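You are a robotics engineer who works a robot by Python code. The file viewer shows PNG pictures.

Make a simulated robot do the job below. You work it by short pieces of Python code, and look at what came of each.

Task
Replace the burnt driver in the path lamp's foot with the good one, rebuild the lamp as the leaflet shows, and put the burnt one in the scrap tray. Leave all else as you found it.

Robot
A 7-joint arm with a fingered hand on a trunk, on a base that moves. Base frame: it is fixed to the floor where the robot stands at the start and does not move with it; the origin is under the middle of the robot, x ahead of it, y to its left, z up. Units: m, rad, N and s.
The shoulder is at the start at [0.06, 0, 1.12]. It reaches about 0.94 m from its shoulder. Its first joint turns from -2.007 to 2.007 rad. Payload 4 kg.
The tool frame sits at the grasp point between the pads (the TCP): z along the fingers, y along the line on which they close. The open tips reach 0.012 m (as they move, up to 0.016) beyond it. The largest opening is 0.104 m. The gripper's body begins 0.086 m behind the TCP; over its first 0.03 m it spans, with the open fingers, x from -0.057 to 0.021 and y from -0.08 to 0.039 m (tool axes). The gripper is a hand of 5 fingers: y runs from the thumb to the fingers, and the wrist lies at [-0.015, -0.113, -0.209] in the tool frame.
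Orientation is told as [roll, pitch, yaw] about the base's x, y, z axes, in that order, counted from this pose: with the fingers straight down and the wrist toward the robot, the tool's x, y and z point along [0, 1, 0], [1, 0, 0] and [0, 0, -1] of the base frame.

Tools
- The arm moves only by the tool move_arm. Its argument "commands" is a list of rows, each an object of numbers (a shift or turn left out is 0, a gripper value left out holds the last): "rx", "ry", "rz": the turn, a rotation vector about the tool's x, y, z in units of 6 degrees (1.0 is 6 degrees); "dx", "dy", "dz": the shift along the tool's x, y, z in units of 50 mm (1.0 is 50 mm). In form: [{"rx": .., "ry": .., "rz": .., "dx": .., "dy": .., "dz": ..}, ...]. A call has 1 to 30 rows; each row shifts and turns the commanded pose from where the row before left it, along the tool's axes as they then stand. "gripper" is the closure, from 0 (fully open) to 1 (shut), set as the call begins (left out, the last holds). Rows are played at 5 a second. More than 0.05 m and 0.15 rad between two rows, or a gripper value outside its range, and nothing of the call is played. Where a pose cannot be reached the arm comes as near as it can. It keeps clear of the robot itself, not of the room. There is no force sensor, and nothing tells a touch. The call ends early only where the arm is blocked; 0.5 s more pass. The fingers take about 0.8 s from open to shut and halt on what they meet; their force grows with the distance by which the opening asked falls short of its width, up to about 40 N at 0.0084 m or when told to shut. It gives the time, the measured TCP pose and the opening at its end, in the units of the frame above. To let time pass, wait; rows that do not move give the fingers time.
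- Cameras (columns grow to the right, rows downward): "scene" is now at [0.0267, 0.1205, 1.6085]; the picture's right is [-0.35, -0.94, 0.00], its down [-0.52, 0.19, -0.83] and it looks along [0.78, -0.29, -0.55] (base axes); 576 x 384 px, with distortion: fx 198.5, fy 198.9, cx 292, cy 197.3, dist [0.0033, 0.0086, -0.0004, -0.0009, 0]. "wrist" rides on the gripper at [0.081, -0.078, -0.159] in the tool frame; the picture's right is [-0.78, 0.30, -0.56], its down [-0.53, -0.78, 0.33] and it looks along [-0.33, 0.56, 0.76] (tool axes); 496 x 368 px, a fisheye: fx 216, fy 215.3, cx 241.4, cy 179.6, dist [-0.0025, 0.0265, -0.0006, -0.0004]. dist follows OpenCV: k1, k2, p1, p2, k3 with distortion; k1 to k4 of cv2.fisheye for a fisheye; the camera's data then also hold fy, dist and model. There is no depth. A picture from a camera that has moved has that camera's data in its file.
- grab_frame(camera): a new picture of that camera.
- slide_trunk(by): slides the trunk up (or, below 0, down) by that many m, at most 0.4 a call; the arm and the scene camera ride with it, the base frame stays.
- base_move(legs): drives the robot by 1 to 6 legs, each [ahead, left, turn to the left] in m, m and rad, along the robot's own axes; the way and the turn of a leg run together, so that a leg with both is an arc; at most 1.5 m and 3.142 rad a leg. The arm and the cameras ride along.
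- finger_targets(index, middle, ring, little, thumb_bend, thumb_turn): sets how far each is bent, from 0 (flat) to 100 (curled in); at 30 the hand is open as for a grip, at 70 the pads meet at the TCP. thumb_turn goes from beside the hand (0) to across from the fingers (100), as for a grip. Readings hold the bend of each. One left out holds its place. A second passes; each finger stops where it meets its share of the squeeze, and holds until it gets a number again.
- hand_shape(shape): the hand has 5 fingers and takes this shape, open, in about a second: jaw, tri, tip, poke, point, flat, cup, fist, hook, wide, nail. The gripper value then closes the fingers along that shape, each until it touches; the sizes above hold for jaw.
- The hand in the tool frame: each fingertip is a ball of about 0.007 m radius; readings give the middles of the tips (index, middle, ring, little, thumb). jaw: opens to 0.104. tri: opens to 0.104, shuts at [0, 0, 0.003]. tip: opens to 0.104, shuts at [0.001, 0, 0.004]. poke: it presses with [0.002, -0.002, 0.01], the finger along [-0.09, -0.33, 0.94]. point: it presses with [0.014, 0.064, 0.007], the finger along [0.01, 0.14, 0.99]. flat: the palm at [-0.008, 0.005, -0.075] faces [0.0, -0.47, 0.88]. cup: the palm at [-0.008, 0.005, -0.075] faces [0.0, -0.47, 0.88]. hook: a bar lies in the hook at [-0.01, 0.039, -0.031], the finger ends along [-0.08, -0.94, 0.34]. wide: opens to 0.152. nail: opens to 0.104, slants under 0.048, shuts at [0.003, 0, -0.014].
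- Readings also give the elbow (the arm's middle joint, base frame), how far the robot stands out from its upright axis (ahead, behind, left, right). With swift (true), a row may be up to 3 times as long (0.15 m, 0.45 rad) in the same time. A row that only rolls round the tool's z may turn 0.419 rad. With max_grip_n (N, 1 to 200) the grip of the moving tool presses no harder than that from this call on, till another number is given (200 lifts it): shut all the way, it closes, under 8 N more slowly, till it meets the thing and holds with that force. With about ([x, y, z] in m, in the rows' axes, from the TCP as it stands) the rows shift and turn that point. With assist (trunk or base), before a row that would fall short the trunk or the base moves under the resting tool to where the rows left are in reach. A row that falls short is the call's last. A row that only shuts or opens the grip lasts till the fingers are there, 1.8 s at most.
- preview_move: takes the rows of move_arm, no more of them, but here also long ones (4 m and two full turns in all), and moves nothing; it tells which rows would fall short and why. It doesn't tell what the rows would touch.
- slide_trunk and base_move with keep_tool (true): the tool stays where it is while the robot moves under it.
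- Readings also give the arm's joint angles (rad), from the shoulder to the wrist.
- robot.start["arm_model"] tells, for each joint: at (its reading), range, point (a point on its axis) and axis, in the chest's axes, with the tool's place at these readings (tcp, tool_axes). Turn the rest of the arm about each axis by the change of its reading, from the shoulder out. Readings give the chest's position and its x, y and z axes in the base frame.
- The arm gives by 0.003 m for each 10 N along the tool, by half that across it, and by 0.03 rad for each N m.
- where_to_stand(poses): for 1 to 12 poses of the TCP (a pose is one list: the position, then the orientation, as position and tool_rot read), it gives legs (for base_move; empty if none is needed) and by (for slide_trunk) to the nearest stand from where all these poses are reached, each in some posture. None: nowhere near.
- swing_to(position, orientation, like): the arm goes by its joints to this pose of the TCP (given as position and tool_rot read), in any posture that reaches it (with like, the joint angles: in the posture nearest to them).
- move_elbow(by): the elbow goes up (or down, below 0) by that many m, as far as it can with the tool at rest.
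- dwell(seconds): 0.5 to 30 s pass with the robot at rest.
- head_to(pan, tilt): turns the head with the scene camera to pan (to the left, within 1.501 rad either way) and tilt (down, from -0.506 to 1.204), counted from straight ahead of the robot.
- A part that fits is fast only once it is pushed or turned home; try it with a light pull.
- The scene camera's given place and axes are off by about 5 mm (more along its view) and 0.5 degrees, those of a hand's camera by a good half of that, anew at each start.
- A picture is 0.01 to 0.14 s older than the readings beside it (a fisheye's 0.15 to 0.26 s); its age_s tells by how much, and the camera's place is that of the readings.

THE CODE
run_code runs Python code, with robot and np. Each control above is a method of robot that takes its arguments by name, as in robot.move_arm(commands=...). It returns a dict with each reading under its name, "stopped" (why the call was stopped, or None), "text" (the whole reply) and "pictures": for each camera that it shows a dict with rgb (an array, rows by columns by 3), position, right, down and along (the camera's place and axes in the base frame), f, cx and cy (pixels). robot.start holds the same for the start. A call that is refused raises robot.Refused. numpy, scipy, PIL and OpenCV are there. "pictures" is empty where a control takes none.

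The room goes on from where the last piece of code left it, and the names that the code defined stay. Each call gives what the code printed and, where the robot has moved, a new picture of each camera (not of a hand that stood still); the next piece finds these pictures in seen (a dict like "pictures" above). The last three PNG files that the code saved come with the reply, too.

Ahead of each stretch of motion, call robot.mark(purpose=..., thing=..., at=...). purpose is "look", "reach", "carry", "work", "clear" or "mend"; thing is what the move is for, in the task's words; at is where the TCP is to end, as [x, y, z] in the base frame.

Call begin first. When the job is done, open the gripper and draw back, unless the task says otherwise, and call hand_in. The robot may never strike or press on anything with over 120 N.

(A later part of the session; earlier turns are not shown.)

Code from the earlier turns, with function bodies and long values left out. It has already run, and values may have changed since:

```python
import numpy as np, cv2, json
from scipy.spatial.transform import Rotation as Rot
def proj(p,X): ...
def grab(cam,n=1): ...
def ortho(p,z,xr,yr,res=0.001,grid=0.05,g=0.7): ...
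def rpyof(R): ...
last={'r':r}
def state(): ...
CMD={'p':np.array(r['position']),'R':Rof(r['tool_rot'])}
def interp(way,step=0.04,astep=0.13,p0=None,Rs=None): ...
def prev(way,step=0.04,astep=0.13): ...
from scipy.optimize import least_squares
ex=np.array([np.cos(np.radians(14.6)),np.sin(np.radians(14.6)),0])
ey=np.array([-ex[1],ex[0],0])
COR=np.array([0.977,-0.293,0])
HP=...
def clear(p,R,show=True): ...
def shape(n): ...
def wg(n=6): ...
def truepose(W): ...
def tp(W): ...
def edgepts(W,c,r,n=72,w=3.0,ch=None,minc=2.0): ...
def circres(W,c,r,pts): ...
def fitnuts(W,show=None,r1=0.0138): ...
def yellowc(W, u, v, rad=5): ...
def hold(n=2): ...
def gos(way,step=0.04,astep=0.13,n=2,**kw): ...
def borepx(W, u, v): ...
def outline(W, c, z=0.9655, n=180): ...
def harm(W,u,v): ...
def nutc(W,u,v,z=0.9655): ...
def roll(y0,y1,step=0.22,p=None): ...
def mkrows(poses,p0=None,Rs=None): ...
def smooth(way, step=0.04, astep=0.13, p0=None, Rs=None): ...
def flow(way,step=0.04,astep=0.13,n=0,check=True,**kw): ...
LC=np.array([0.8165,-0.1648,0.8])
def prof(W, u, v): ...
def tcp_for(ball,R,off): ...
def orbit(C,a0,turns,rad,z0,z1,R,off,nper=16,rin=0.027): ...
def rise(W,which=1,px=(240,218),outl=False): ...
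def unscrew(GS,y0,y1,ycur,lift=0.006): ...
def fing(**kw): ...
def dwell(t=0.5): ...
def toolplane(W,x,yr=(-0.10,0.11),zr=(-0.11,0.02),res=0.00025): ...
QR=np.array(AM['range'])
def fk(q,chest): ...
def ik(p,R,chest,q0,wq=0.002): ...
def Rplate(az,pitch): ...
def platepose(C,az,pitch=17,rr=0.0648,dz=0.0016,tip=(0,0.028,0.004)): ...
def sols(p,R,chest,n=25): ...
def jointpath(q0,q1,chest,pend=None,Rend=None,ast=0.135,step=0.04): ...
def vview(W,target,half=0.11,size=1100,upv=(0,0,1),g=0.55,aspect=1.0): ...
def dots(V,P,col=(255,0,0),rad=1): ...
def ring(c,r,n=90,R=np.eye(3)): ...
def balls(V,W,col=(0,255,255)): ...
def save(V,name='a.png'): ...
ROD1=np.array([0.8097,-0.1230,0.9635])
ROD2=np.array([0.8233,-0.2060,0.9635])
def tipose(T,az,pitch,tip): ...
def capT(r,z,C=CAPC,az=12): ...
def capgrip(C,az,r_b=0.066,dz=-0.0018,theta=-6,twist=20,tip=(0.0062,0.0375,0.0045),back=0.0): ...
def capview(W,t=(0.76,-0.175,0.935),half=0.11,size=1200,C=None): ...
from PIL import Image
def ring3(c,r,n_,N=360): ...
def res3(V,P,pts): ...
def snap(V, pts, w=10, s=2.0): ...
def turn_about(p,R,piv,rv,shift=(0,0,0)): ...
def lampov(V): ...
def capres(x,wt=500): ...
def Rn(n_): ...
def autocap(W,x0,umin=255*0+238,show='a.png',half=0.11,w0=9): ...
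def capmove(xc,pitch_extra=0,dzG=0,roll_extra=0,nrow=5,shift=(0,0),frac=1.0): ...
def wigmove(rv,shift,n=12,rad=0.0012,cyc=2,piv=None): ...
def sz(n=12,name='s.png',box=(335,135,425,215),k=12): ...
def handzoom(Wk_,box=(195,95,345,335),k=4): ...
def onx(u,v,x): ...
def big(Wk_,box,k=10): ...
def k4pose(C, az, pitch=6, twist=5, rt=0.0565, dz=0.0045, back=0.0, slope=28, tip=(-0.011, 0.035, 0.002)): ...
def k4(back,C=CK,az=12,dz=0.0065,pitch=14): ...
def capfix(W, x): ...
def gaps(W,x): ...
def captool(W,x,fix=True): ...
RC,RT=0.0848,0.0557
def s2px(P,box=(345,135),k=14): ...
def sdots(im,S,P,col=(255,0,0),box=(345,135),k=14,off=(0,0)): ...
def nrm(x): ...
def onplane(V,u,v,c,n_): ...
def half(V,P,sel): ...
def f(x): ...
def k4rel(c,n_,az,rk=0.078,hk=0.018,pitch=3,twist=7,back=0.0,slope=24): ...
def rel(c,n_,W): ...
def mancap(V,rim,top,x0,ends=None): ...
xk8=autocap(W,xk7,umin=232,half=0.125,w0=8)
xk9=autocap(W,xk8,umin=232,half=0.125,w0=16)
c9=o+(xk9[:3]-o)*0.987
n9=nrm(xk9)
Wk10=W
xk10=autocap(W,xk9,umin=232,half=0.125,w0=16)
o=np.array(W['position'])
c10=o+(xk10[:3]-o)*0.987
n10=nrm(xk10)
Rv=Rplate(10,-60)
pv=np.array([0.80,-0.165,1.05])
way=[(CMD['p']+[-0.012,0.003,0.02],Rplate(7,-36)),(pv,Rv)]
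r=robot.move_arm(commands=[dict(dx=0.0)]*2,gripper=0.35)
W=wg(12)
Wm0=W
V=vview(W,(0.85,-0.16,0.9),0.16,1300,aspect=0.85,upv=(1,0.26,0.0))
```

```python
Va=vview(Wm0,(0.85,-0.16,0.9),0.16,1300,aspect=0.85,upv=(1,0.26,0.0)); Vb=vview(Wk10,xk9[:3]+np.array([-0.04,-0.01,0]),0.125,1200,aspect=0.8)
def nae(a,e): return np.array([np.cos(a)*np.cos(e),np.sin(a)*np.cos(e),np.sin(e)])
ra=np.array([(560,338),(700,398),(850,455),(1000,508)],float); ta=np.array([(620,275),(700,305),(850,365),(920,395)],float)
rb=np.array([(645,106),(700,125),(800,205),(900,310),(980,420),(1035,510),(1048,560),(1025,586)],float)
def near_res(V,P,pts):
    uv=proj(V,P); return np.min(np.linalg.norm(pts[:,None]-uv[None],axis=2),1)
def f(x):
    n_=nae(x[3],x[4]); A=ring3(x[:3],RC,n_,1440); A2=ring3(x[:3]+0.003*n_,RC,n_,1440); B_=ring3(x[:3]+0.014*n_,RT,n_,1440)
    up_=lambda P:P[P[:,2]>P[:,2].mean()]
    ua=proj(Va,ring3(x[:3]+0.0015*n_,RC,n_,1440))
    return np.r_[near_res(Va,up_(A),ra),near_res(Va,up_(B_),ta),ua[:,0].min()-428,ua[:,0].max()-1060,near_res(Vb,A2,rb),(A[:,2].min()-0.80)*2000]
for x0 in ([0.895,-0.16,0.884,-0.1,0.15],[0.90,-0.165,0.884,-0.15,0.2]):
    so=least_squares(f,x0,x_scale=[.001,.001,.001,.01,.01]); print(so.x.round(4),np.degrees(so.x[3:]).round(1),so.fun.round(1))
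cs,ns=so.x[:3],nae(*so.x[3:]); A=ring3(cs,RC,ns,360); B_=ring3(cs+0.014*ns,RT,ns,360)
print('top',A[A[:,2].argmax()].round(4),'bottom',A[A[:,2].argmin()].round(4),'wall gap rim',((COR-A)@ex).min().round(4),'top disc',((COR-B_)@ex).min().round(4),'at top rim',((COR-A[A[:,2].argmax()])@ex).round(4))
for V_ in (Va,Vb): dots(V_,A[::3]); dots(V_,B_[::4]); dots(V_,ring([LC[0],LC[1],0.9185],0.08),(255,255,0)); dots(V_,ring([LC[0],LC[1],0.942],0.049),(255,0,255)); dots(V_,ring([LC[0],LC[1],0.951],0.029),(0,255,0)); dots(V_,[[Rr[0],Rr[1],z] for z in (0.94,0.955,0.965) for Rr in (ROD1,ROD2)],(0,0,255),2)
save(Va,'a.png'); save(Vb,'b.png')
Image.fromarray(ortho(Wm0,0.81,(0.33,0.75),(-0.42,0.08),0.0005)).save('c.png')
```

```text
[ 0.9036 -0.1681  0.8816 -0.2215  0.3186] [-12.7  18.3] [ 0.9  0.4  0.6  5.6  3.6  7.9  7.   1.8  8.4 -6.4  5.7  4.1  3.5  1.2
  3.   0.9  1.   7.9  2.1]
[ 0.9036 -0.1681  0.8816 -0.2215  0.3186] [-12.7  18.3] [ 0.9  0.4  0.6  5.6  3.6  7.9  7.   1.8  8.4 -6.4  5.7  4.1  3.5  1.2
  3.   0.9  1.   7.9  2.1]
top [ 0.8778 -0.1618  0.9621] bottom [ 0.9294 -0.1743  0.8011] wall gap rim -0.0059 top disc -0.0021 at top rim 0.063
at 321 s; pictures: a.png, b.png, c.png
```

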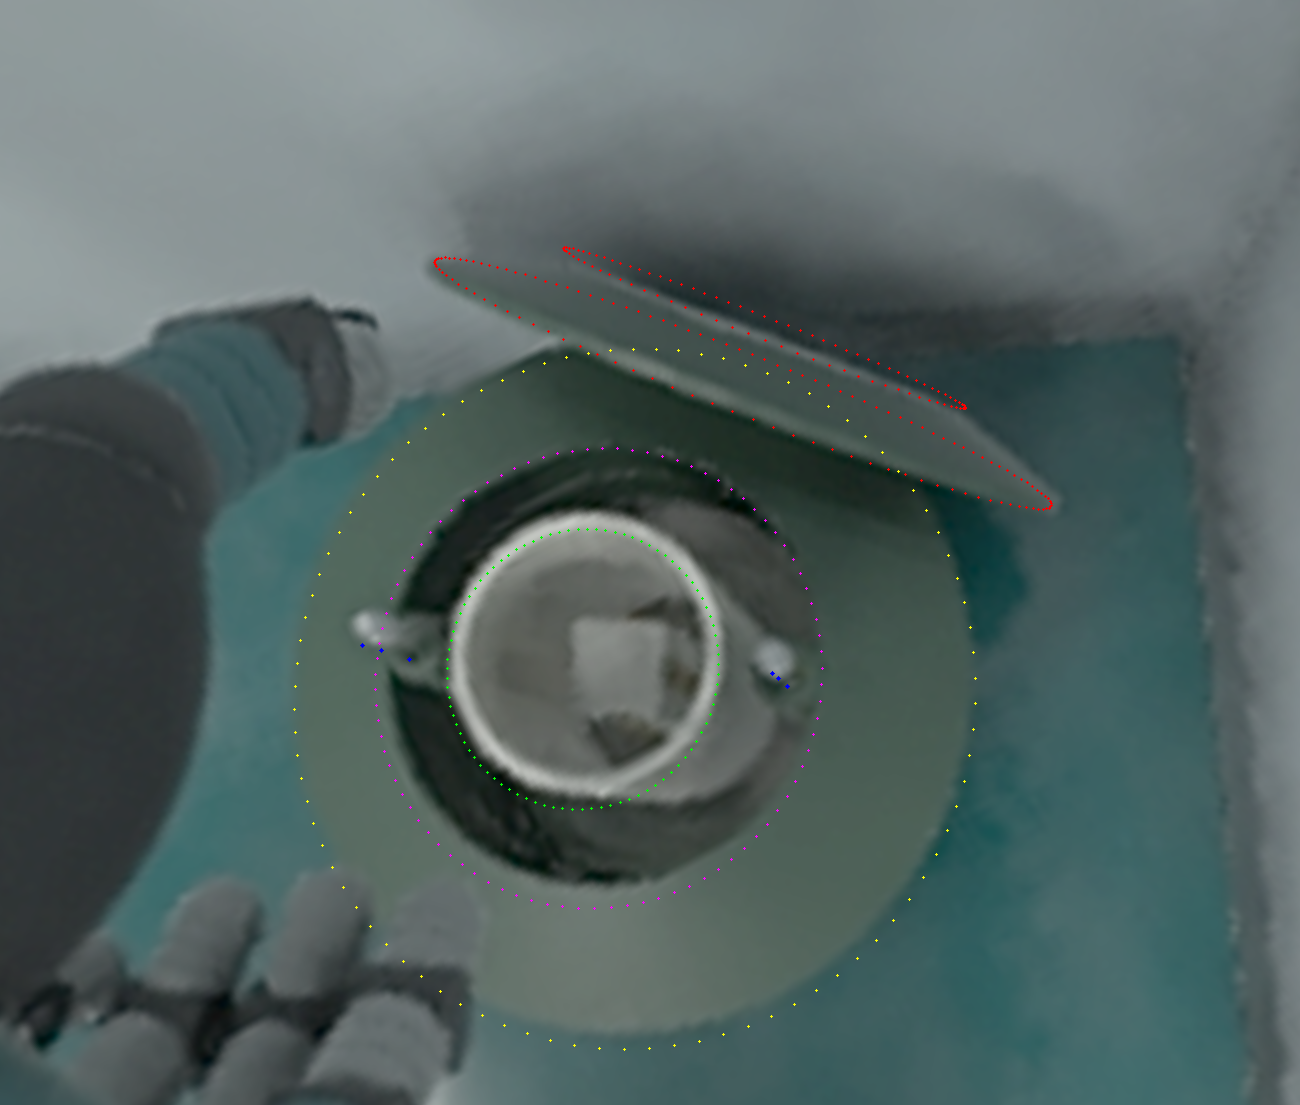

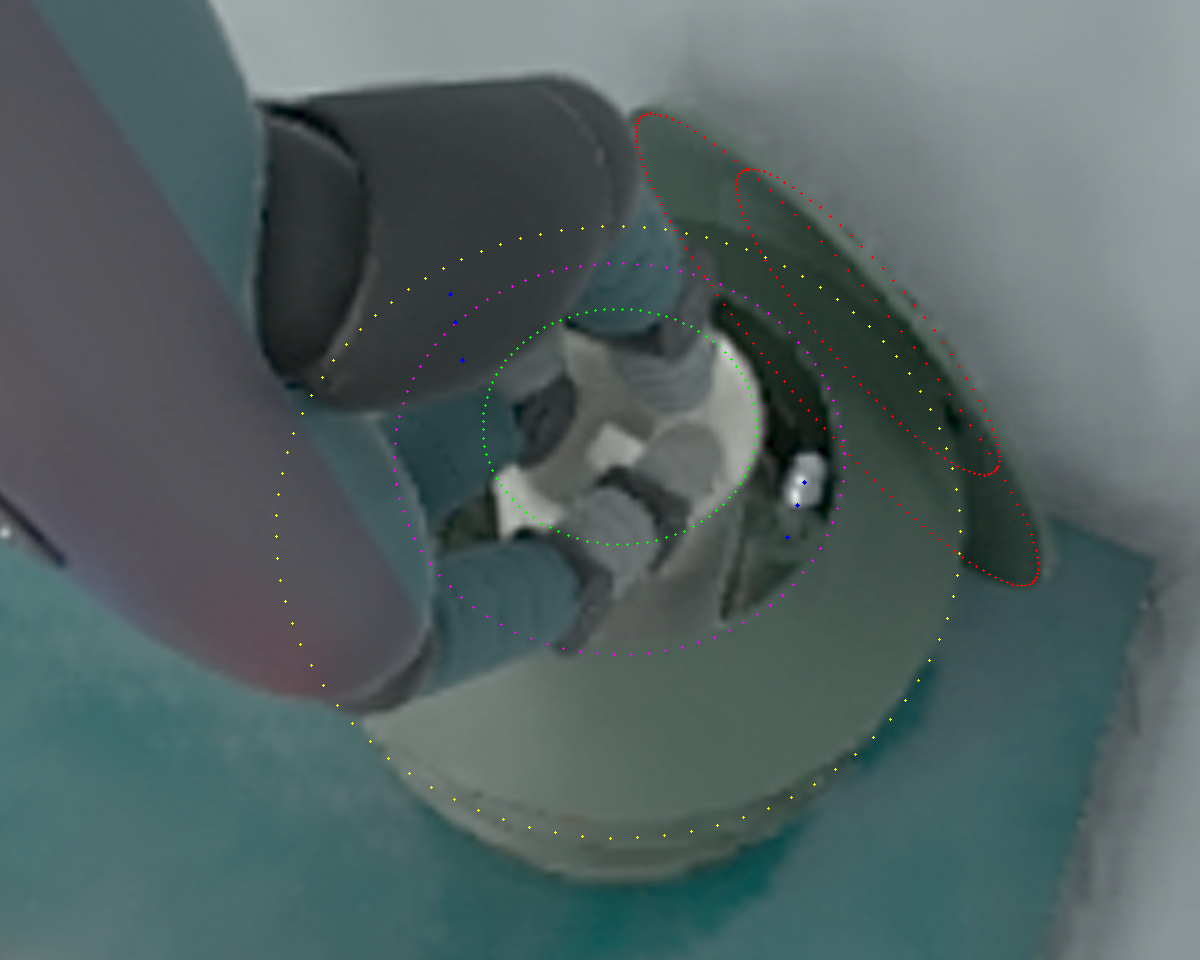

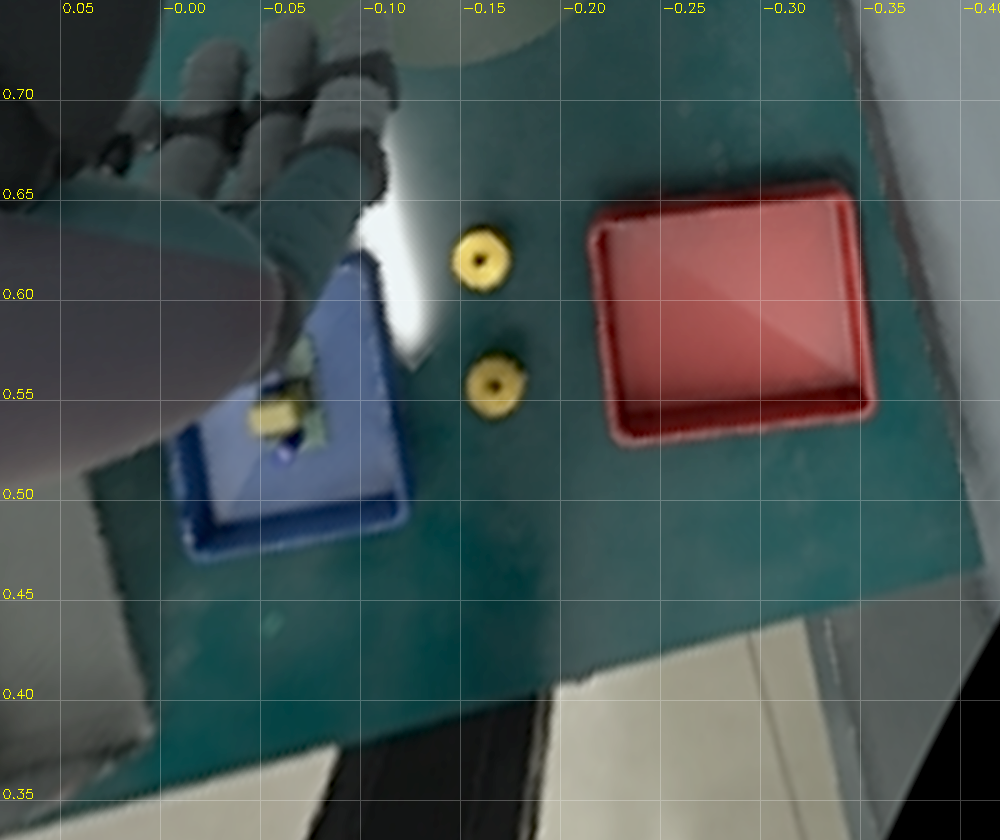

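```python
def capframe(n_,inward):
    h=np.array(inward,float)-n_*(np.array(inward,float)@n_); h/=np.linalg.norm(h); return np.array([h,np.cross(n_,h),n_]).T
def pinchpose(c,n_,inward,psi=20,twist=15,rt=0.056,ht=0.0015,back=0.0,slope=26,tip=(0.006,0.041,0.004)):
    F=capframe(n_,inward); sl=np.radians(24); nr=np.array([-np.sin(sl),0,np.cos(sl)]); s_=np.radians(slope)
    Rt=Rot.from_rotvec(-np.radians(twist)*nr).as_matrix(); R=F@Rt@Rplate(0,psi)
    d=Rot.from_rotvec(-np.radians(twist/2)*nr).apply([np.cos(s_),0,np.sin(s_)])
    return np.array(c)+F@(np.array([-rt,0,ht])-back*d)-R@np.array(tip),R
cs=cs-np.array([0.002,0,0])
Fc=capframe(ns,(0,0,-1)); inw=Fc@np.array([np.cos(np.radians(12)),np.sin(np.radians(12)),0])
pg,Rg=pinchpose(cs,ns,inw); pp,_=pinchpose(cs,ns,inw,back=0.045)
print(pg,pp,np.round(Rg,2)); clear(pg,Rg)
for nm,f_ in (('index',(0.006,0.041,0.004)),('middle',(-0.011,0.041,0.004)),('thumb',(0.0056,0.0208,-0.0134)),('ring kn',(-0.027,0.023,-0.035)),('idx pip',(0.006,0.044,-0.032)),('mid pip',(-0.011,0.046,-0.032))):
    X=pg+Rg@np.array(f_); d=X-cs; hz=d@ns; rl=np.hypot(*(X[:2]-LC[:2])); print(nm,X.round(3),'r',np.linalg.norm(d-hz*ns).round(4),'h',hz.round(4),'over louvre',((X[2]-0.9195-(0.08-max(rl,0.049))*0.73)*0.81).round(4))
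print(robot.preview_move(commands=mkrows(interp([(pp,Rg),(pg,Rg)])))['text'])
print(clear(pp,Rg))
```

```text
[ 0.91399812 -0.18017379  0.96229334] [ 0.88293994 -0.17583811  0.99456703] [[-0.33 -0.75  0.58]
 [-0.95  0.26 -0.2 ]
 [-0.   -0.61 -0.79]]
clear back -0.020 (3) right 0.041 (6) table 0.112
index [ 0.884 -0.176  0.934] r 0.056 h 0.0015 over louvre 0.0048
middle [ 0.889 -0.16   0.934] r 0.0545 h 0.0033 over louvre 0.0077
thumb [ 0.889 -0.177  0.96 ] r 0.0788 h 0.0148 over louvre 0.0291
ring kn [ 0.885 -0.142  0.976] r 0.099 h 0.0091 over louvre 0.0414
idx pip [ 0.861 -0.168  0.961] r 0.0882 h -0.0131 over louvre 0.0151
mid pip [ 0.865 -0.152  0.96 ] r 0.0869 h -0.0132 over louvre 0.0147
would fall short: row 5, 6, 7 (row 5: joint 7 at its end (1 is at the shoulder); short by 0.016 m and 0.087 rad; no clear posture reaches the last pose from here; it does with the base 0.1 m ahead and 0.0 to the left; it does with the tool turned by [-0.175, -0.489, 0.0] rad about the base axes; with assist the robot looks for a place from which the rows are in reach)
fingertips at the last pose, as now bent (base frame): [[0.885, -0.176, 0.934], [0.89, -0.16, 0.934], [0.893, -0.143, 0.936], [0.889, -0.127, 0.947], [0.948, -0.192, 0.986]]
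clear back 0.009 (3) right 0.054 (6) table 0.144
0.008949657448557264
at 321 s; pictures: scene, wrist
```

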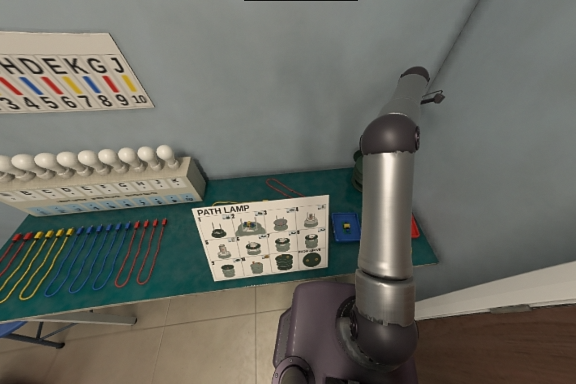

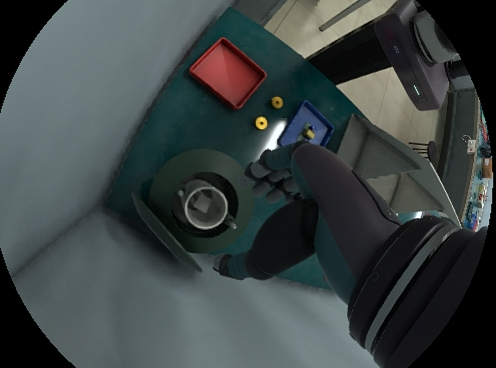

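```python
chest=np.array(last['r']['chest position']); qn=np.array(last['r']['joint angles'])
HP2=[h_ for i,h_ in enumerate(HP) if i!=3]+[((0.003,-0.022,-0.05),0.024),((0.005,0.0,-0.02),0.012)]
def clear2(p,R):
    P=np.array([np.array(p)+R@np.array(a) for a,b in HP2]); rr=np.array([b for a,b in HP2])
    return ((COR-P)@ex-rr).min().round(3),((P-COR)@ey-rr).min().round(3)
for rot,psi,tw in [(12,20,15),(0,20,15),(-10,20,15),(25,20,15),(35,20,15),(12,28,15),(12,20,5),(25,28,15)]:
    inw=Fc@np.array([np.cos(np.radians(rot)),np.sin(np.radians(rot)),0]); pg,Rg=pinchpose(cs,ns,inw,psi=psi,twist=tw); pp,_=pinchpose(cs,ns,inw,psi=psi,twist=tw,back=0.045)
    q,e=ik(pg,Rg,chest,qn); t=robot.preview_move(commands=mkrows(interp([(pp,Rg),(pg,Rg)])))['text'].split('\n')[0]
    print(rot,psi,tw,pg.round(3),q.round(2),round(e,3),fk(q,chest)[2][3].round(2),clear2(pg,Rg),t[:90])
```

```text
12 20 15 [ 0.914 -0.18   0.962] [-0.1   1.46 -1.57  0.5   1.57  1.56  2.98] 0.155 [ 0.53 -0.02  1.16] (np.float64(0.006), np.float64(0.041)) would fall short: row 5, 6, 7 (row 5: joint 7 at its end (1 is at the shoulder); short by 
0 20 15 [ 0.917 -0.165  0.963] [-0.22  1.52 -1.73  0.59  1.57  1.52  2.98] 0.255 [0.52 0.02 1.14] (np.float64(-0.021), np.float64(0.091)) would fall short: row 4, 5, 6, 7 (row 4: joint 7 at its end (1 is at the shoulder); short 
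-10 20 15 [ 0.921 -0.153  0.961] [-0.29  1.58 -1.85  0.64  1.57  1.49  2.98] 0.352 [0.52 0.04 1.12] (np.float64(-0.049), np.float64(0.132)) would fall short: row 4, 5, 6, 7, 8 (row 4: joint 7 at its end (1 is at the shoulder); sho
25 20 15 [ 0.912 -0.196  0.959] [ 0.08  1.43 -1.36  0.33  1.57  1.6   2.98] 0.084 [ 0.53 -0.09  1.17] (np.float64(0.028), np.float64(-0.01)) would fall short: row 5, 6 (row 5: joint 7 at its end (1 is at the shoulder); short by 0.0
35 20 15 [ 0.911 -0.208  0.953] [ 0.23  1.46 -1.19  0.16  1.56  1.63  2.98] 0.071 [ 0.52 -0.14  1.16] (np.float64(0.04), np.float64(-0.047)) would fall short: row 6, 7 (row 6: joint 7 at its end (1 is at the shoulder); short by 0.0
12 28 15 [ 0.91  -0.179  0.966] [-0.19  1.46 -1.59  0.64  1.57  1.49  2.98] 0.056 [0.52 0.01 1.16] (np.float64(0.026), np.float64(0.057)) would fall short: row 7 (row 7: joint 7 at its end (1 is at the shoulder); short by 0.023 
12 20 5 [ 0.913 -0.18   0.963] [ 0.02  1.44 -1.45  0.34  1.57  1.61  2.98] 0.065 [ 0.53 -0.07  1.16] (np.float64(0.02), np.float64(0.015)) would fall short: row 6 (row 6: joint 7 at its end (1 is at the shoulder); short by 0.022 
25 28 15 [ 0.907 -0.196  0.962] [ 0.06  1.25 -0.67  0.55  0.88  1.35  2.98] 0.0 [ 0.51 -0.08  1.23] (np.float64(0.043), np.float64(0.004)) every row is in reach
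at 321 s; pictures: scene, wrist
```

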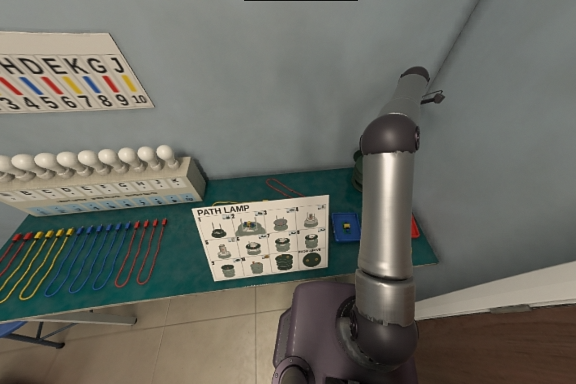

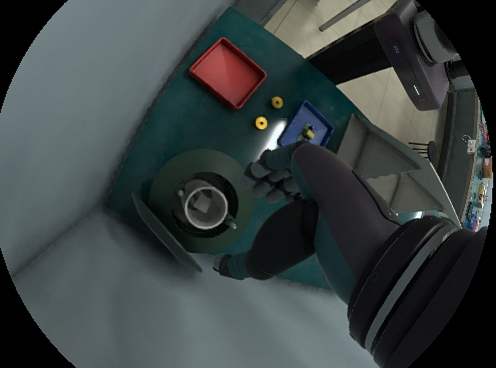

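```python
from PIL import Image
wg(2); W=wg(6)
S=grab('scene',4)
Image.fromarray(cv2.resize(W['rgb'].astype(np.uint8),None,fx=2.5,fy=2.5,interpolation=cv2.INTER_CUBIC)).save('w.png')
Image.fromarray(cv2.resize(S['rgb'].astype(np.uint8),None,fx=2.5,fy=2.5,interpolation=cv2.INTER_CUBIC)).save('s.png')
print(state(), cs, ns)
print(last['r']['text'])
```

```text
(array([ 0.8001, -0.1641,  1.0491]), array([[ 0.16878086, -0.85290966,  0.4940224 ],
       [-0.9856536 , -0.14605012,  0.08459516],
       [ 0.        , -0.501213  , -0.86532394]])) [ 0.90158253 -0.16806731  0.88159226] [ 0.92647183 -0.20865898  0.31322735]
time_s: 321.3
position: [0.8001, -0.1641, 1.0491]
tool_rot: [0.0, 0.525, -2.972]
opening: 0.0697
shape: jaw
bend: [44.0, 44.0, 44.0, 44.0, 43.0, 99.0]
fingertips: [[0.0055, 0.0411, 0.004], [-0.011, 0.0414, 0.0037], [-0.0283, 0.0426, 0.0007], [-0.0419, 0.0423, -0.0128], [-0.0002, -0.0416, 0.0029]]
joint angles: [-0.11, 0.941, -0.637, 0.853, 0.443, 1.571, 2.62]
elbow: [0.4632, -0.0302, 1.3238]
joints allow a turn about the tool's z of: [0.524, -6.283]
trunk travel left (down, up): [-0.7, 0.29]
robot x, y, heading: [0.1228, -0.0606, 0.001]
stands out: [0.728, 0.276, 0.276, 0.276]
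chest position: [0.1229, -0.0591, 1.1183]
chest axes: [[1.0, 0.0, -0.0021], [0.0, 1.0, -0.0005], [0.0021, 0.0005, 1.0]]
head pan, tilt: [0.15, 0.951]
at 321 s; pictures: w.png, s.png
```

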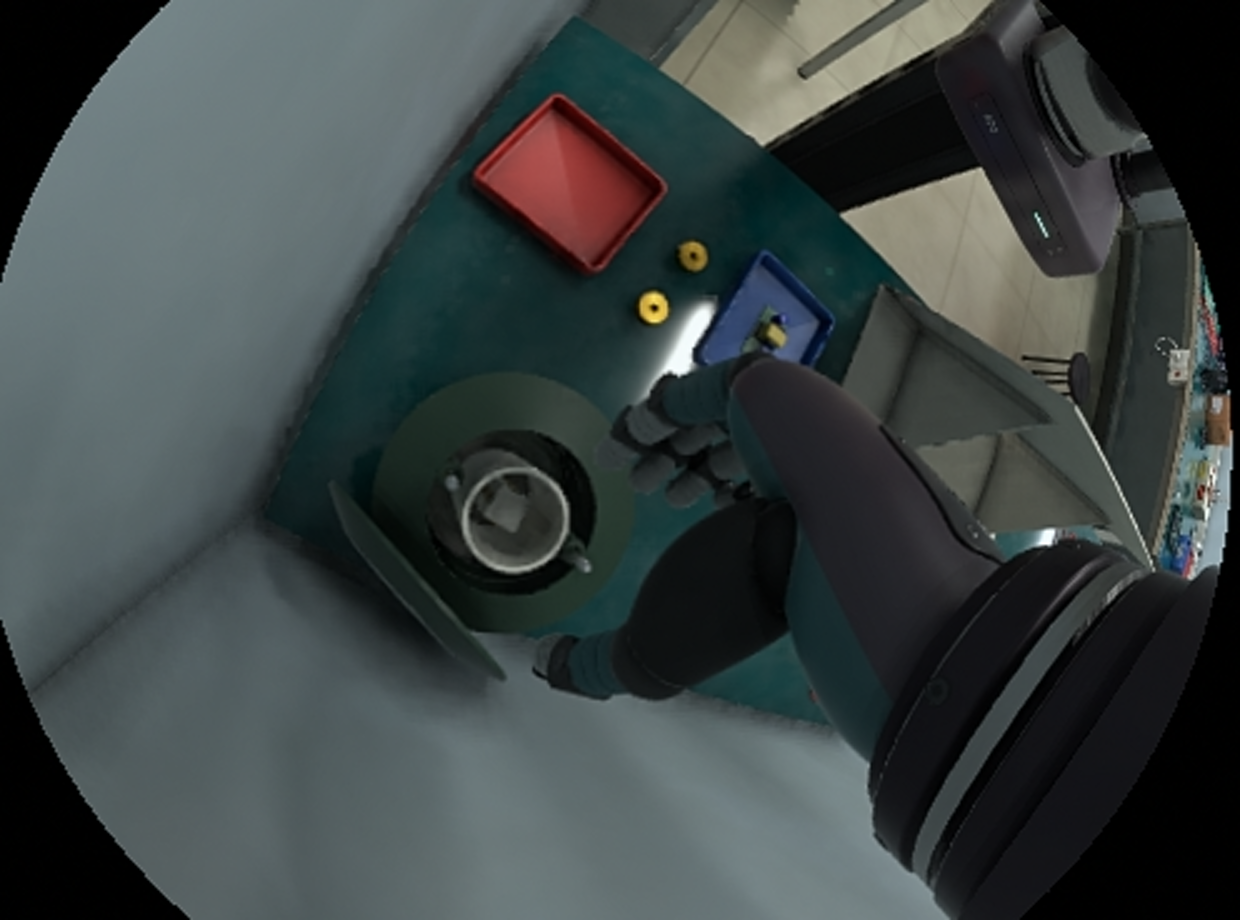

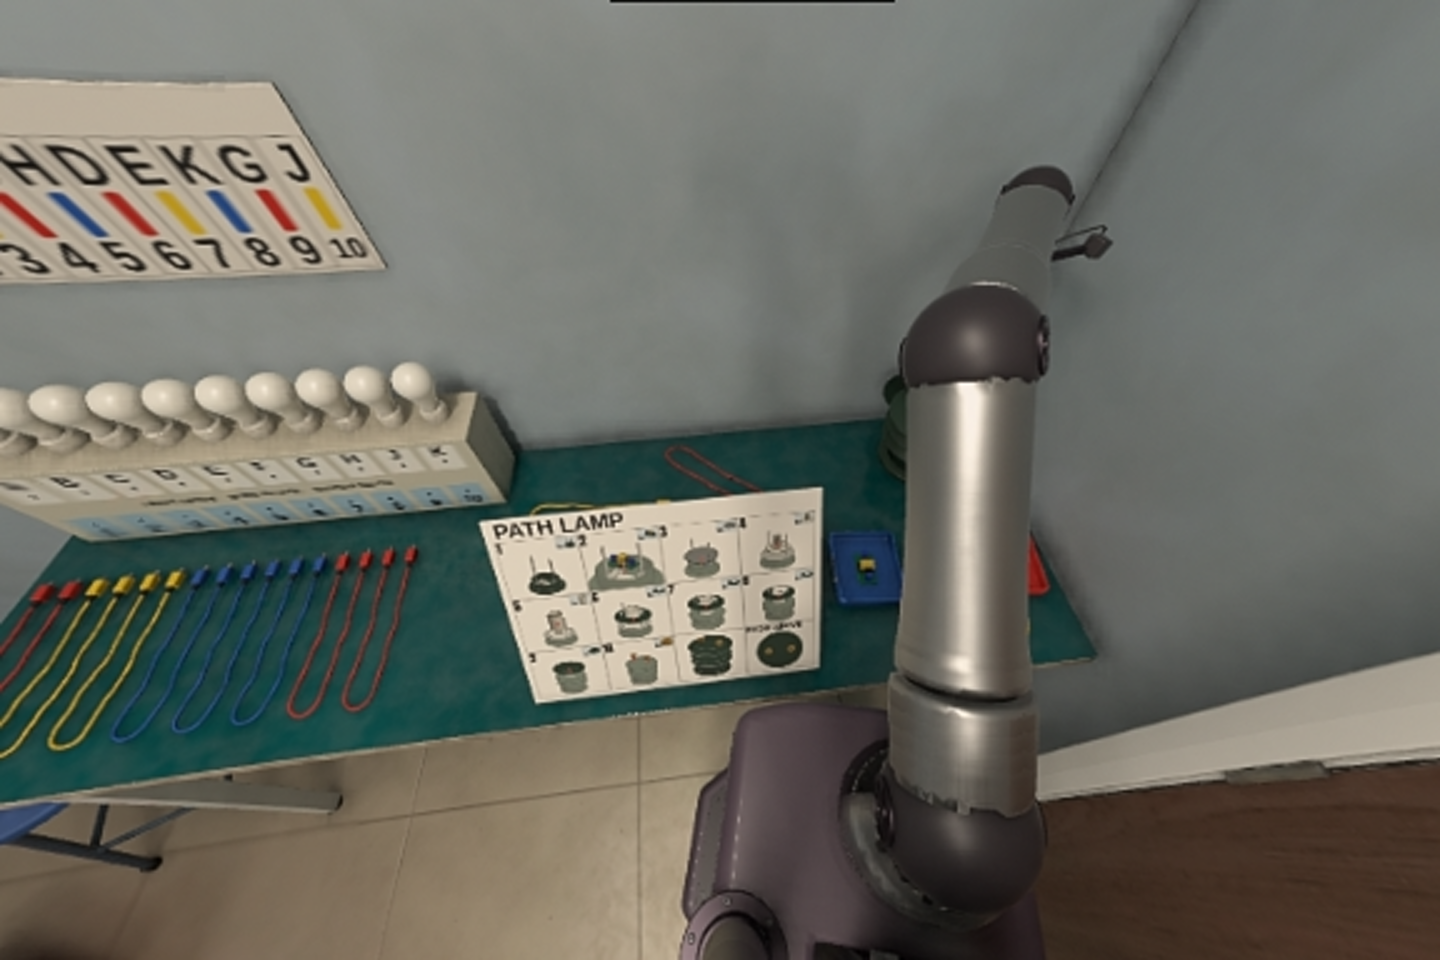

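```python
print(QR, ex, ey)
chest=np.array(last['r']['chest_position']) if 'chest_position' in last['r'] else None
print([k for k in last['r'].keys()])
V=vview(W,(0.86,-0.17,0.93),0.12,1200,upv=(1,0,0),g=0.5)
dots(V,ring3(cs,RC,ns,160)); dots(V,ring3(cs+0.014*ns,RT,ns,100),(0,255,0)); lampov(V); save(V,'a.png')
```

```text
[[-1.95477  1.95477]
 [-0.31416  2.70526]
 [-2.56563  2.56563]
 [ 0.03491  2.6529 ]
 [-2.86234  2.86234]
 [-2.00713  2.00713]
 [-3.00197  3.00197]] [0.96770917 0.25206936 0.        ] [-0.25206936  0.96770917  0.        ]
['stopped', 'text', 'time_s', 'position', 'tool_rot', 'opening', 'shape', 'bend', 'fingertips', 'joint angles', 'elbow', "joints allow a turn about the tool's z of", 'trunk travel left (down, up)', 'robot x, y, heading', 'stands out', 'chest position', 'chest axes', 'head pan, tilt', 'pictures']
at 321 s; pictures: a.png
```

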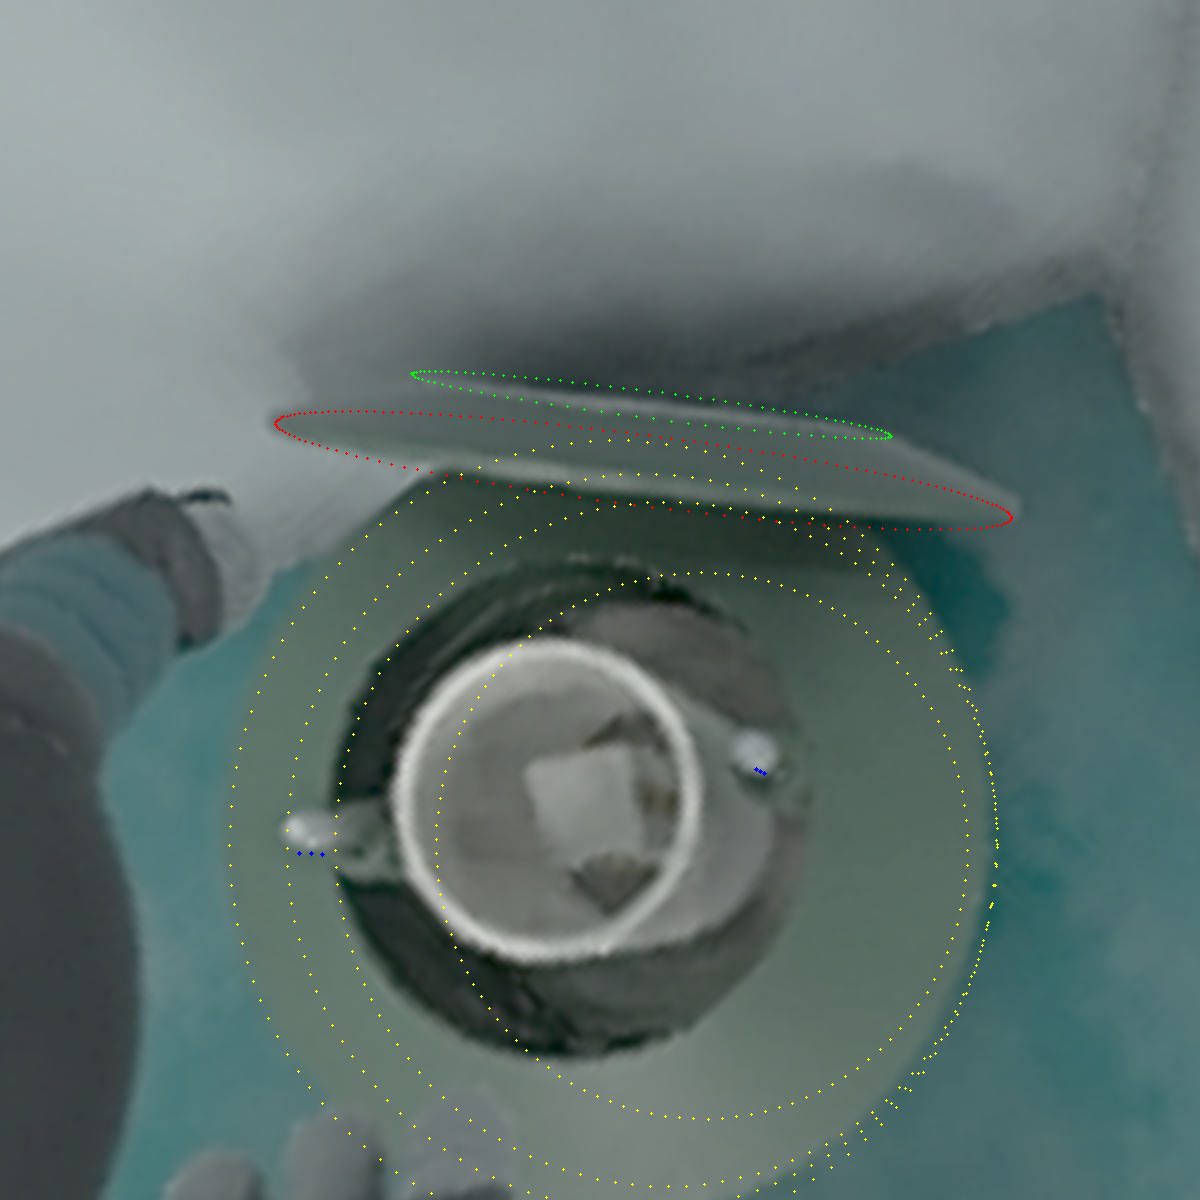

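```python
chest=np.array(last['r']['chest position']); qn=np.array(last['r']['joint angles'])
Fc=capframe(ns,[0,0,-1]); print(Fc.round(3))
res=[]
for rot in (0,10,18,25):
  for psi in (20,26,32):
    for twist in (0,8,15):
        inw=Fc@np.array([np.cos(np.radians(rot)),np.sin(np.radians(rot)),0])
        p,R=pinchpose(cs,ns,inw,psi,twist)
        out=[]
        for db in ([0,0,0],[0.0,0.08,0],[0.05,0.10,0]):
            q,e=ik(p,R,chest+np.array(db),qn)
            out.append('e%.3f q4 %.2f q7 %.2f'%(e,q[3],q[6]))
        print(rot,psi,twist,p.round(3),clear2(p,R),' | '.join(out))
```

```text
[[ 0.306  0.22   0.926]
 [-0.069  0.976 -0.209]
 [-0.95   0.     0.313]]
0 20 0 [ 0.916 -0.165  0.964] (np.float64(0.005), np.float64(0.049)) e0.097 q4 0.41 q7 2.98 | e0.103 q4 0.22 q7 2.98 | e0.000 q4 0.51 q7 2.95
0 20 8 [ 0.917 -0.165  0.963] (np.float64(-0.006), np.float64(0.072)) e0.175 q4 0.52 q7 2.98 | e0.157 q4 0.37 q7 2.98 | e0.000 q4 0.49 q7 2.98
0 20 15 [ 0.917 -0.165  0.963] (np.float64(-0.021), np.float64(0.091)) e0.255 q4 0.59 q7 2.98 | e0.222 q4 0.46 q7 2.98 | e0.064 q4 0.58 q7 2.98
0 26 0 [ 0.913 -0.165  0.967] (np.float64(0.021), np.float64(0.059)) e0.013 q4 0.52 q7 2.98 | e0.004 q4 0.30 q7 2.98 | e0.000 q4 0.76 q7 2.87
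0 26 8 [ 0.914 -0.164  0.966] (np.float64(0.009), np.float64(0.083)) e0.101 q4 0.62 q7 2.98 | e0.070 q4 0.46 q7 2.98 | e0.000 q4 0.75 q7 2.98
0 26 15 [ 0.915 -0.164  0.965] (np.float64(-0.002), np.float64(0.104)) e0.187 q4 0.68 q7 2.98 | e0.143 q4 0.55 q7 2.98 | e0.000 q4 0.71 q7 2.98
0 32 0 [ 0.91  -0.164  0.969] (np.float64(0.032), np.float64(0.068)) e0.000 q4 0.74 q7 2.98 | e0.000 q4 0.63 q7 2.95 | e0.000 q4 0.95 q7 2.80
0 32 8 [ 0.911 -0.163  0.969] (np.float64(0.025), np.float64(0.094)) e0.036 q4 0.74 q7 2.98 | e0.000 q4 0.60 q7 2.98 | e0.000 q4 0.94 q7 2.96
0 32 15 [ 0.911 -0.162  0.968] (np.float64(0.012), np.float64(0.116)) e0.127 q4 0.79 q7 2.98 | e0.073 q4 0.66 q7 2.98 | e0.000 q4 0.90 q7 2.98
10 20 0 [ 0.913 -0.178  0.964] (np.float64(0.023), np.float64(0.009)) e0.041 q4 0.26 q7 2.98 | e0.092 q4 0.06 q7 2.98 | e0.000 q4 0.44 q7 2.84
10 20 8 [ 0.914 -0.178  0.963] (np.float64(0.013), np.float64(0.031)) e0.100 q4 0.42 q7 2.98 | e0.115 q4 0.23 q7 2.98 | e0.000 q4 0.46 q7 2.97
10 20 15 [ 0.914 -0.178  0.963] (np.float64(0.002), np.float64(0.05)) e0.170 q4 0.52 q7 2.98 | e0.162 q4 0.35 q7 2.98 | e0.001 q4 0.44 q7 2.98
10 26 0 [ 0.91  -0.178  0.967] (np.float64(0.034), np.float64(0.018)) e0.000 q4 0.52 q7 2.97 | e0.000 q4 0.21 q7 2.96 | e0.000 q4 0.72 q7 2.74
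10 26 8 [ 0.911 -0.177  0.966] (np.float64(0.029), np.float64(0.041)) e0.018 q4 0.53 q7 2.98 | e0.018 q4 0.31 q7 2.98 | e0.000 q4 0.73 q7 2.88
10 26 15 [ 0.912 -0.177  0.966] (np.float64(0.018), np.float64(0.061)) e0.096 q4 0.62 q7 2.98 | e0.074 q4 0.44 q7 2.98 | e0.000 q4 0.72 q7 2.98
10 32 0 [ 0.907 -0.178  0.969] (np.float64(0.042), np.float64(0.027)) e0.000 q4 0.77 q7 2.88 | e0.000 q4 0.60 q7 2.82 | e0.000 q4 0.91 q7 2.65
10 32 8 [ 0.908 -0.176  0.969] (np.float64(0.038), np.float64(0.051)) e0.000 q4 0.74 q7 2.98 | e0.000 q4 0.60 q7 2.96 | e0.000 q4 0.93 q7 2.80
10 32 15 [ 0.908 -0.175  0.968] (np.float64(0.033), np.float64(0.073)) e0.030 q4 0.73 q7 2.98 | e0.000 q4 0.57 q7 2.98 | e0.000 q4 0.91 q7 2.94
18 20 0 [ 0.912 -0.188  0.962] (np.float64(0.033), np.float64(-0.021)) e0.026 q4 0.11 q7 2.98 | e0.116 q4 0.05 q7 2.92 | e0.000 q4 0.32 q7 2.79
18 20 8 [ 0.912 -0.188  0.962] (np.float64(0.027), np.float64(-0.001)) e0.060 q4 0.30 q7 2.98 | e0.111 q4 0.10 q7 2.98 | e0.000 q4 0.38 q7 2.89
18 20 15 [ 0.913 -0.188  0.961] (np.float64(0.017), np.float64(0.017)) e0.116 q4 0.43 q7 2.98 | e0.137 q4 0.24 q7 2.98 | e0.000 q4 0.39 q7 2.98
18 26 0 [ 0.908 -0.188  0.965] (np.float64(0.041), np.float64(-0.013)) e0.000 q4 0.50 q7 2.87 | e0.012 q4 0.05 q7 2.91 | e0.000 q4 0.64 q7 2.66
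18 26 8 [ 0.909 -0.188  0.964] (np.float64(0.038), np.float64(0.009)) e0.000 q4 0.50 q7 2.98 | e0.007 q4 0.14 q7 2.98 | e0.000 q4 0.68 q7 2.78
18 26 15 [ 0.91  -0.187  0.964] (np.float64(0.032), np.float64(0.028)) e0.034 q4 0.54 q7 2.98 | e0.040 q4 0.32 q7 2.98 | e0.000 q4 0.69 q7 2.90
18 32 0 [ 0.905 -0.189  0.967] (np.float64(0.049), np.float64(-0.004)) e0.000 q4 0.76 q7 2.76 | e0.000 q4 0.53 q7 2.74 | e0.000 q4 0.85 q7 2.56
18 32 8 [ 0.906 -0.187  0.967] (np.float64(0.045), np.float64(0.019)) e0.000 q4 0.75 q7 2.91 | e0.000 q4 0.56 q7 2.86 | e0.000 q4 0.88 q7 2.69
18 32 15 [ 0.906 -0.186  0.967] (np.float64(0.042), np.float64(0.04)) e0.000 q4 0.72 q7 2.98 | e0.000 q4 0.56 q7 2.98 | e0.000 q4 0.89 q7 2.82
25 20 0 [ 0.911 -0.196  0.96 ] (np.float64(0.038), np.float64(-0.046)) e0.040 q4 0.05 q7 2.95 | e0.149 q4 0.05 q7 2.85 | e0.007 q4 0.05 q7 2.80
25 20 8 [ 0.911 -0.196  0.959] (np.float64(0.035), np.float64(-0.028)) e0.045 q4 0.18 q7 2.98 | e0.132 q4 0.05 q7 2.96 | e0.000 q4 0.22 q7 2.86
25 20 15 [ 0.912 -0.196  0.959] (np.float64(0.028), np.float64(-0.01)) e0.084 q4 0.33 q7 2.98 | e0.135 q4 0.14 q7 2.98 | e0.000 q4 0.28 q7 2.95
25 26 0 [ 0.907 -0.197  0.962] (np.float64(0.046), np.float64(-0.039)) e0.000 q4 0.44 q7 2.80 | e0.047 q4 0.05 q7 2.84 | e0.000 q4 0.53 q7 2.62
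25 26 8 [ 0.908 -0.197  0.962] (np.float64(0.043), np.float64(-0.018)) e0.000 q4 0.47 q7 2.93 | e0.027 q4 0.05 q7 2.96 | e0.000 q4 0.60 q7 2.72
25 26 15 [ 0.909 -0.196  0.962] (np.float64(0.04), np.float64(0.0)) e0.000 q4 0.45 q7 2.98 | e0.032 q4 0.18 q7 2.98 | e0.000 q4 0.63 q7 2.83
25 32 0 [ 0.904 -0.198  0.965] (np.float64(0.053), np.float64(-0.03)) e0.000 q4 0.71 q7 2.68 | e0.000 q4 0.41 q7 2.70 | e0.000 q4 0.76 q7 2.51
25 32 8 [ 0.904 -0.197  0.964] (np.float64(0.051), np.float64(-0.008)) e0.000 q4 0.73 q7 2.82 | e0.000 q4 0.49 q7 2.80 | e0.000 q4 0.82 q7 2.62
25 32 15 [ 0.905 -0.196  0.964] (np.float64(0.048), np.float64(0.011)) e0.000 q4 0.72 q7 2.95 | e0.000 q4 0.51 q7 2.91 | e0.000 q4 0.85 q7 2.74
at 321 s; pictures: none, as the robot has not moved
```

```python
def louv_d(X,C=np.array([LC[0]+0.003,LC[1]])):
    X=np.atleast_2d(X); r=np.linalg.norm(X[:,:2]-C,axis=1); P=np.c_[r,X[:,2]]
    def seg(a,b):
        a=np.array(a);b=np.array(b); t=np.clip((P-a)@(b-a)/((b-a)@(b-a)),0,1); return np.linalg.norm(P-a-t[:,None]*(b-a),axis=1)
    d=np.minimum(seg((0.0485,0.942),(0.08,0.92)),seg((0.028,0.951),(0.028,0.86)))
    for Rr in (ROD1,ROD2):
        dz=np.maximum(X[:,2]-0.965,0); d=np.minimum(d,np.hypot(np.linalg.norm(X[:,:2]-np.array(Rr[:2])-[0.003,0],axis=1),dz)-0.0025)
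    return d
FP=np.array([[x,y,z] for x in (0.006,-0.011) for y,z in ((0.041,0.004),(0.043,-0.013),(0.047,-0.032),(0.046,-0.052),(0.043,-0.07))])
for rot,psi,twist,rt in [(12,30,10,0.056),(14,30,10,0.056),(15,29,10,0.056),(15,30,12,0.056),(15,29,10,0.059)]:
    inw=Fc@np.array([np.cos(np.radians(rot)),np.sin(np.radians(rot)),0])
    p,R=pinchpose(cs,ns,inw,psi,twist,rt=rt); q,e=ik(p,R,chest,qn)
    print(rot,psi,twist,p.round(3),clear2(p,R),round(e,4),q.round(2)); print('    ',(1000*louv_d(p+FP@R.T)).round(0))
    pb,Rb=pinchpose(cs,ns,inw,psi,twist,rt=rt,back=0.045)
    prev([(pb,Rb),(p,R),(p+[-0.01,0,0.04],R)])
PK=np.array([0.441,-0.2015,0.8025])
pk,Rk=pinchpose(PK,np.array([0,0,1.]),ex,15,10); print(pk,np.degrees(rpyof(Rk)))
for ch in ([-0.05,-0.06,1.12],[-0.1,-0.06,1.12],[-0.15,-0.06,1.12],[-0.2,-0.06,1.12],[-0.1,-0.06,1.0],[-0.15,-0.06,1.0],[-0.2,-0.06,1.0],[-0.25,-0.06,1.0]):
    for q in sols(pk,Rk,np.array(ch),12)[:3]: print(ch,q.round(2),'elbow',fk(q,ch)[2][3].round(2))
```

```text
12 30 10 [ 0.908 -0.179  0.967] (np.float64(0.036), np.float64(0.046)) 0.0 [-0.13  1.28 -1.02  0.66  1.06  1.32  2.98]
     [ 3.  3.  7. 19. 36.  6.  7. 13. 18. 33.]
every row is in reach
14 30 10 [ 0.908 -0.182  0.967] (np.float64(0.038), np.float64(0.038)) 0.0 [-0.08  1.23 -0.84  0.67  0.92  1.28  2.98]
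     [ 3.  3.  7. 18. 36.  6.  6. 12. 18. 34.]
every row is in reach
15 29 10 [ 0.908 -0.183  0.966] (np.float64(0.038), np.float64(0.032)) 0.0 [-0.06  1.24 -0.84  0.63  0.93  1.31  2.98]
     [ 3.  3.  7. 18. 36.  6.  6. 12. 19. 35.]
every row is in reach
15 30 12 [ 0.908 -0.183  0.967] (np.float64(0.038), np.float64(0.039)) 0.0 [-0.11  1.27 -0.99  0.66  1.05  1.32  2.98]
     [ 3.  3.  7. 18. 36.  6.  6. 12. 18. 34.]
every row is in reach
15 29 10 [ 0.907 -0.184  0.969] (np.float64(0.039), np.float64(0.031)) 0.0 [-0.05  1.23 -0.83  0.63  0.92  1.31  2.98]
     [ 4.  5.  8. 21. 38.  7.  8. 12. 22. 38.]
every row is in reach
[ 0.37230679 -0.2137292   0.84297624] [-164.38537598   74.78748011   20.54210335]
[-0.05, -0.06, 1.12] [ 1.29  1.31  0.3   2.24 -1.04 -1.07  2.69] elbow [ 0.1  -0.38  1.21]
[-0.05, -0.06, 1.12] [ 1.93  1.69  0.72  2.24  2.19  0.41 -1.05] elbow [-0.11 -0.38  1.08]
[-0.05, -0.06, 1.12] [ 0.78  1.26 -0.09  2.24 -0.89 -1.47  2.98] elbow [ 0.25 -0.29  1.23]
[-0.1, -0.06, 1.12] [ 1.08  1.27  0.29  2.16  2.24  1.09 -0.34] elbow [ 0.12 -0.36  1.22]
[-0.1, -0.06, 1.12] [ 1.04  1.26  0.25  2.16 -0.89 -1.13  2.83] elbow [ 0.13 -0.35  1.23]
[-0.1, -0.06, 1.12] [ 0.36  1.28 -0.31  2.16 -0.64 -1.58 -2.98] elbow [ 0.27 -0.18  1.22]
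[-0.15, -0.06, 1.12] [ 1.65  1.75  0.91  2.06 -0.58 -0.44  1.91] elbow [-0.12 -0.4   1.06]
[-0.15, -0.06, 1.12] [ 1.92  2.15  1.09  2.06 -2.84  0.36 -2.47] elbow [-0.19 -0.34  0.93]
[-0.15, -0.06, 1.12] [ 1.93  2.18  1.1   2.06  0.36 -0.37  0.58] elbow [-0.19 -0.33  0.92]
[-0.2, -0.06, 1.12] [ 1.25  1.47  0.72  1.95  2.41  0.67 -0.64] elbow [-0.03 -0.39  1.16]
[-0.2, -0.06, 1.12] [ 1.67  2.04  1.14  1.95  0.05 -0.37  1.09] elbow [-0.17 -0.37  0.96]
[-0.2, -0.06, 1.12] [ 1.76  2.23  1.24  1.95 -2.73  0.42 -2.59] elbow [-0.19 -0.33  0.91]
[-0.1, -0.06, 1.0] [ 1.8   1.4   1.07  2.37  2.79  0.42 -1.2 ] elbow [-0.12 -0.4   1.06]
[-0.1, -0.06, 1.0] [ 1.17  0.84  0.44  2.37 -0.88 -0.93  2.98] elbow [ 0.06 -0.3   1.23]
[-0.1, -0.06, 1.0] [ 0.69  0.77 -0.05  2.37  2.29  1.21  0.1 ] elbow [ 0.15 -0.22  1.25]
[-0.15, -0.06, 1.0] [ 1.77  1.71  1.26  2.25 -2.84  0.46 -1.99] elbow [-0.16 -0.4   0.95]
[-0.15, -0.06, 1.0] [ 1.35  1.03  0.77  2.25  2.45  0.67 -0.43] elbow [-0.02 -0.35  1.18]
[-0.15, -0.06, 1.0] [ 1.1   0.88  0.51  2.25 -0.77 -0.84  2.98] elbow [ 0.03 -0.3   1.22]
[-0.2, -0.06, 1.0] [ 1.6   1.69  1.3   2.12 -2.84  0.47 -1.92] elbow [-0.15 -0.41  0.96]
[-0.2, -0.06, 1.0] [ 1.36  1.19  0.94  2.12 -0.48 -0.53  2.43] elbow [-0.07 -0.38  1.13]
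[-0.2, -0.06, 1.0] [ 1.54  2.69  1.96  2.12  0.72 -1.06 -0.07] elbow [-0.14 -0.21  0.69]
[-0.25, -0.06, 1.0] [ 1.46  1.69  1.33  1.98  0.34 -0.46  1.23] elbow [-0.15 -0.41  0.96]
[-0.25, -0.06, 1.0] [ 1.48  1.78  1.39  1.98 -2.7   0.5  -2.1 ] elbow [-0.16 -0.4   0.93]
[-0.25, -0.06, 1.0] [ 1.07  1.03  0.71  1.98  2.54  0.6  -0.31] elbow [-0.05 -0.32  1.18]
at 321 s; pictures: scene, wrist
```

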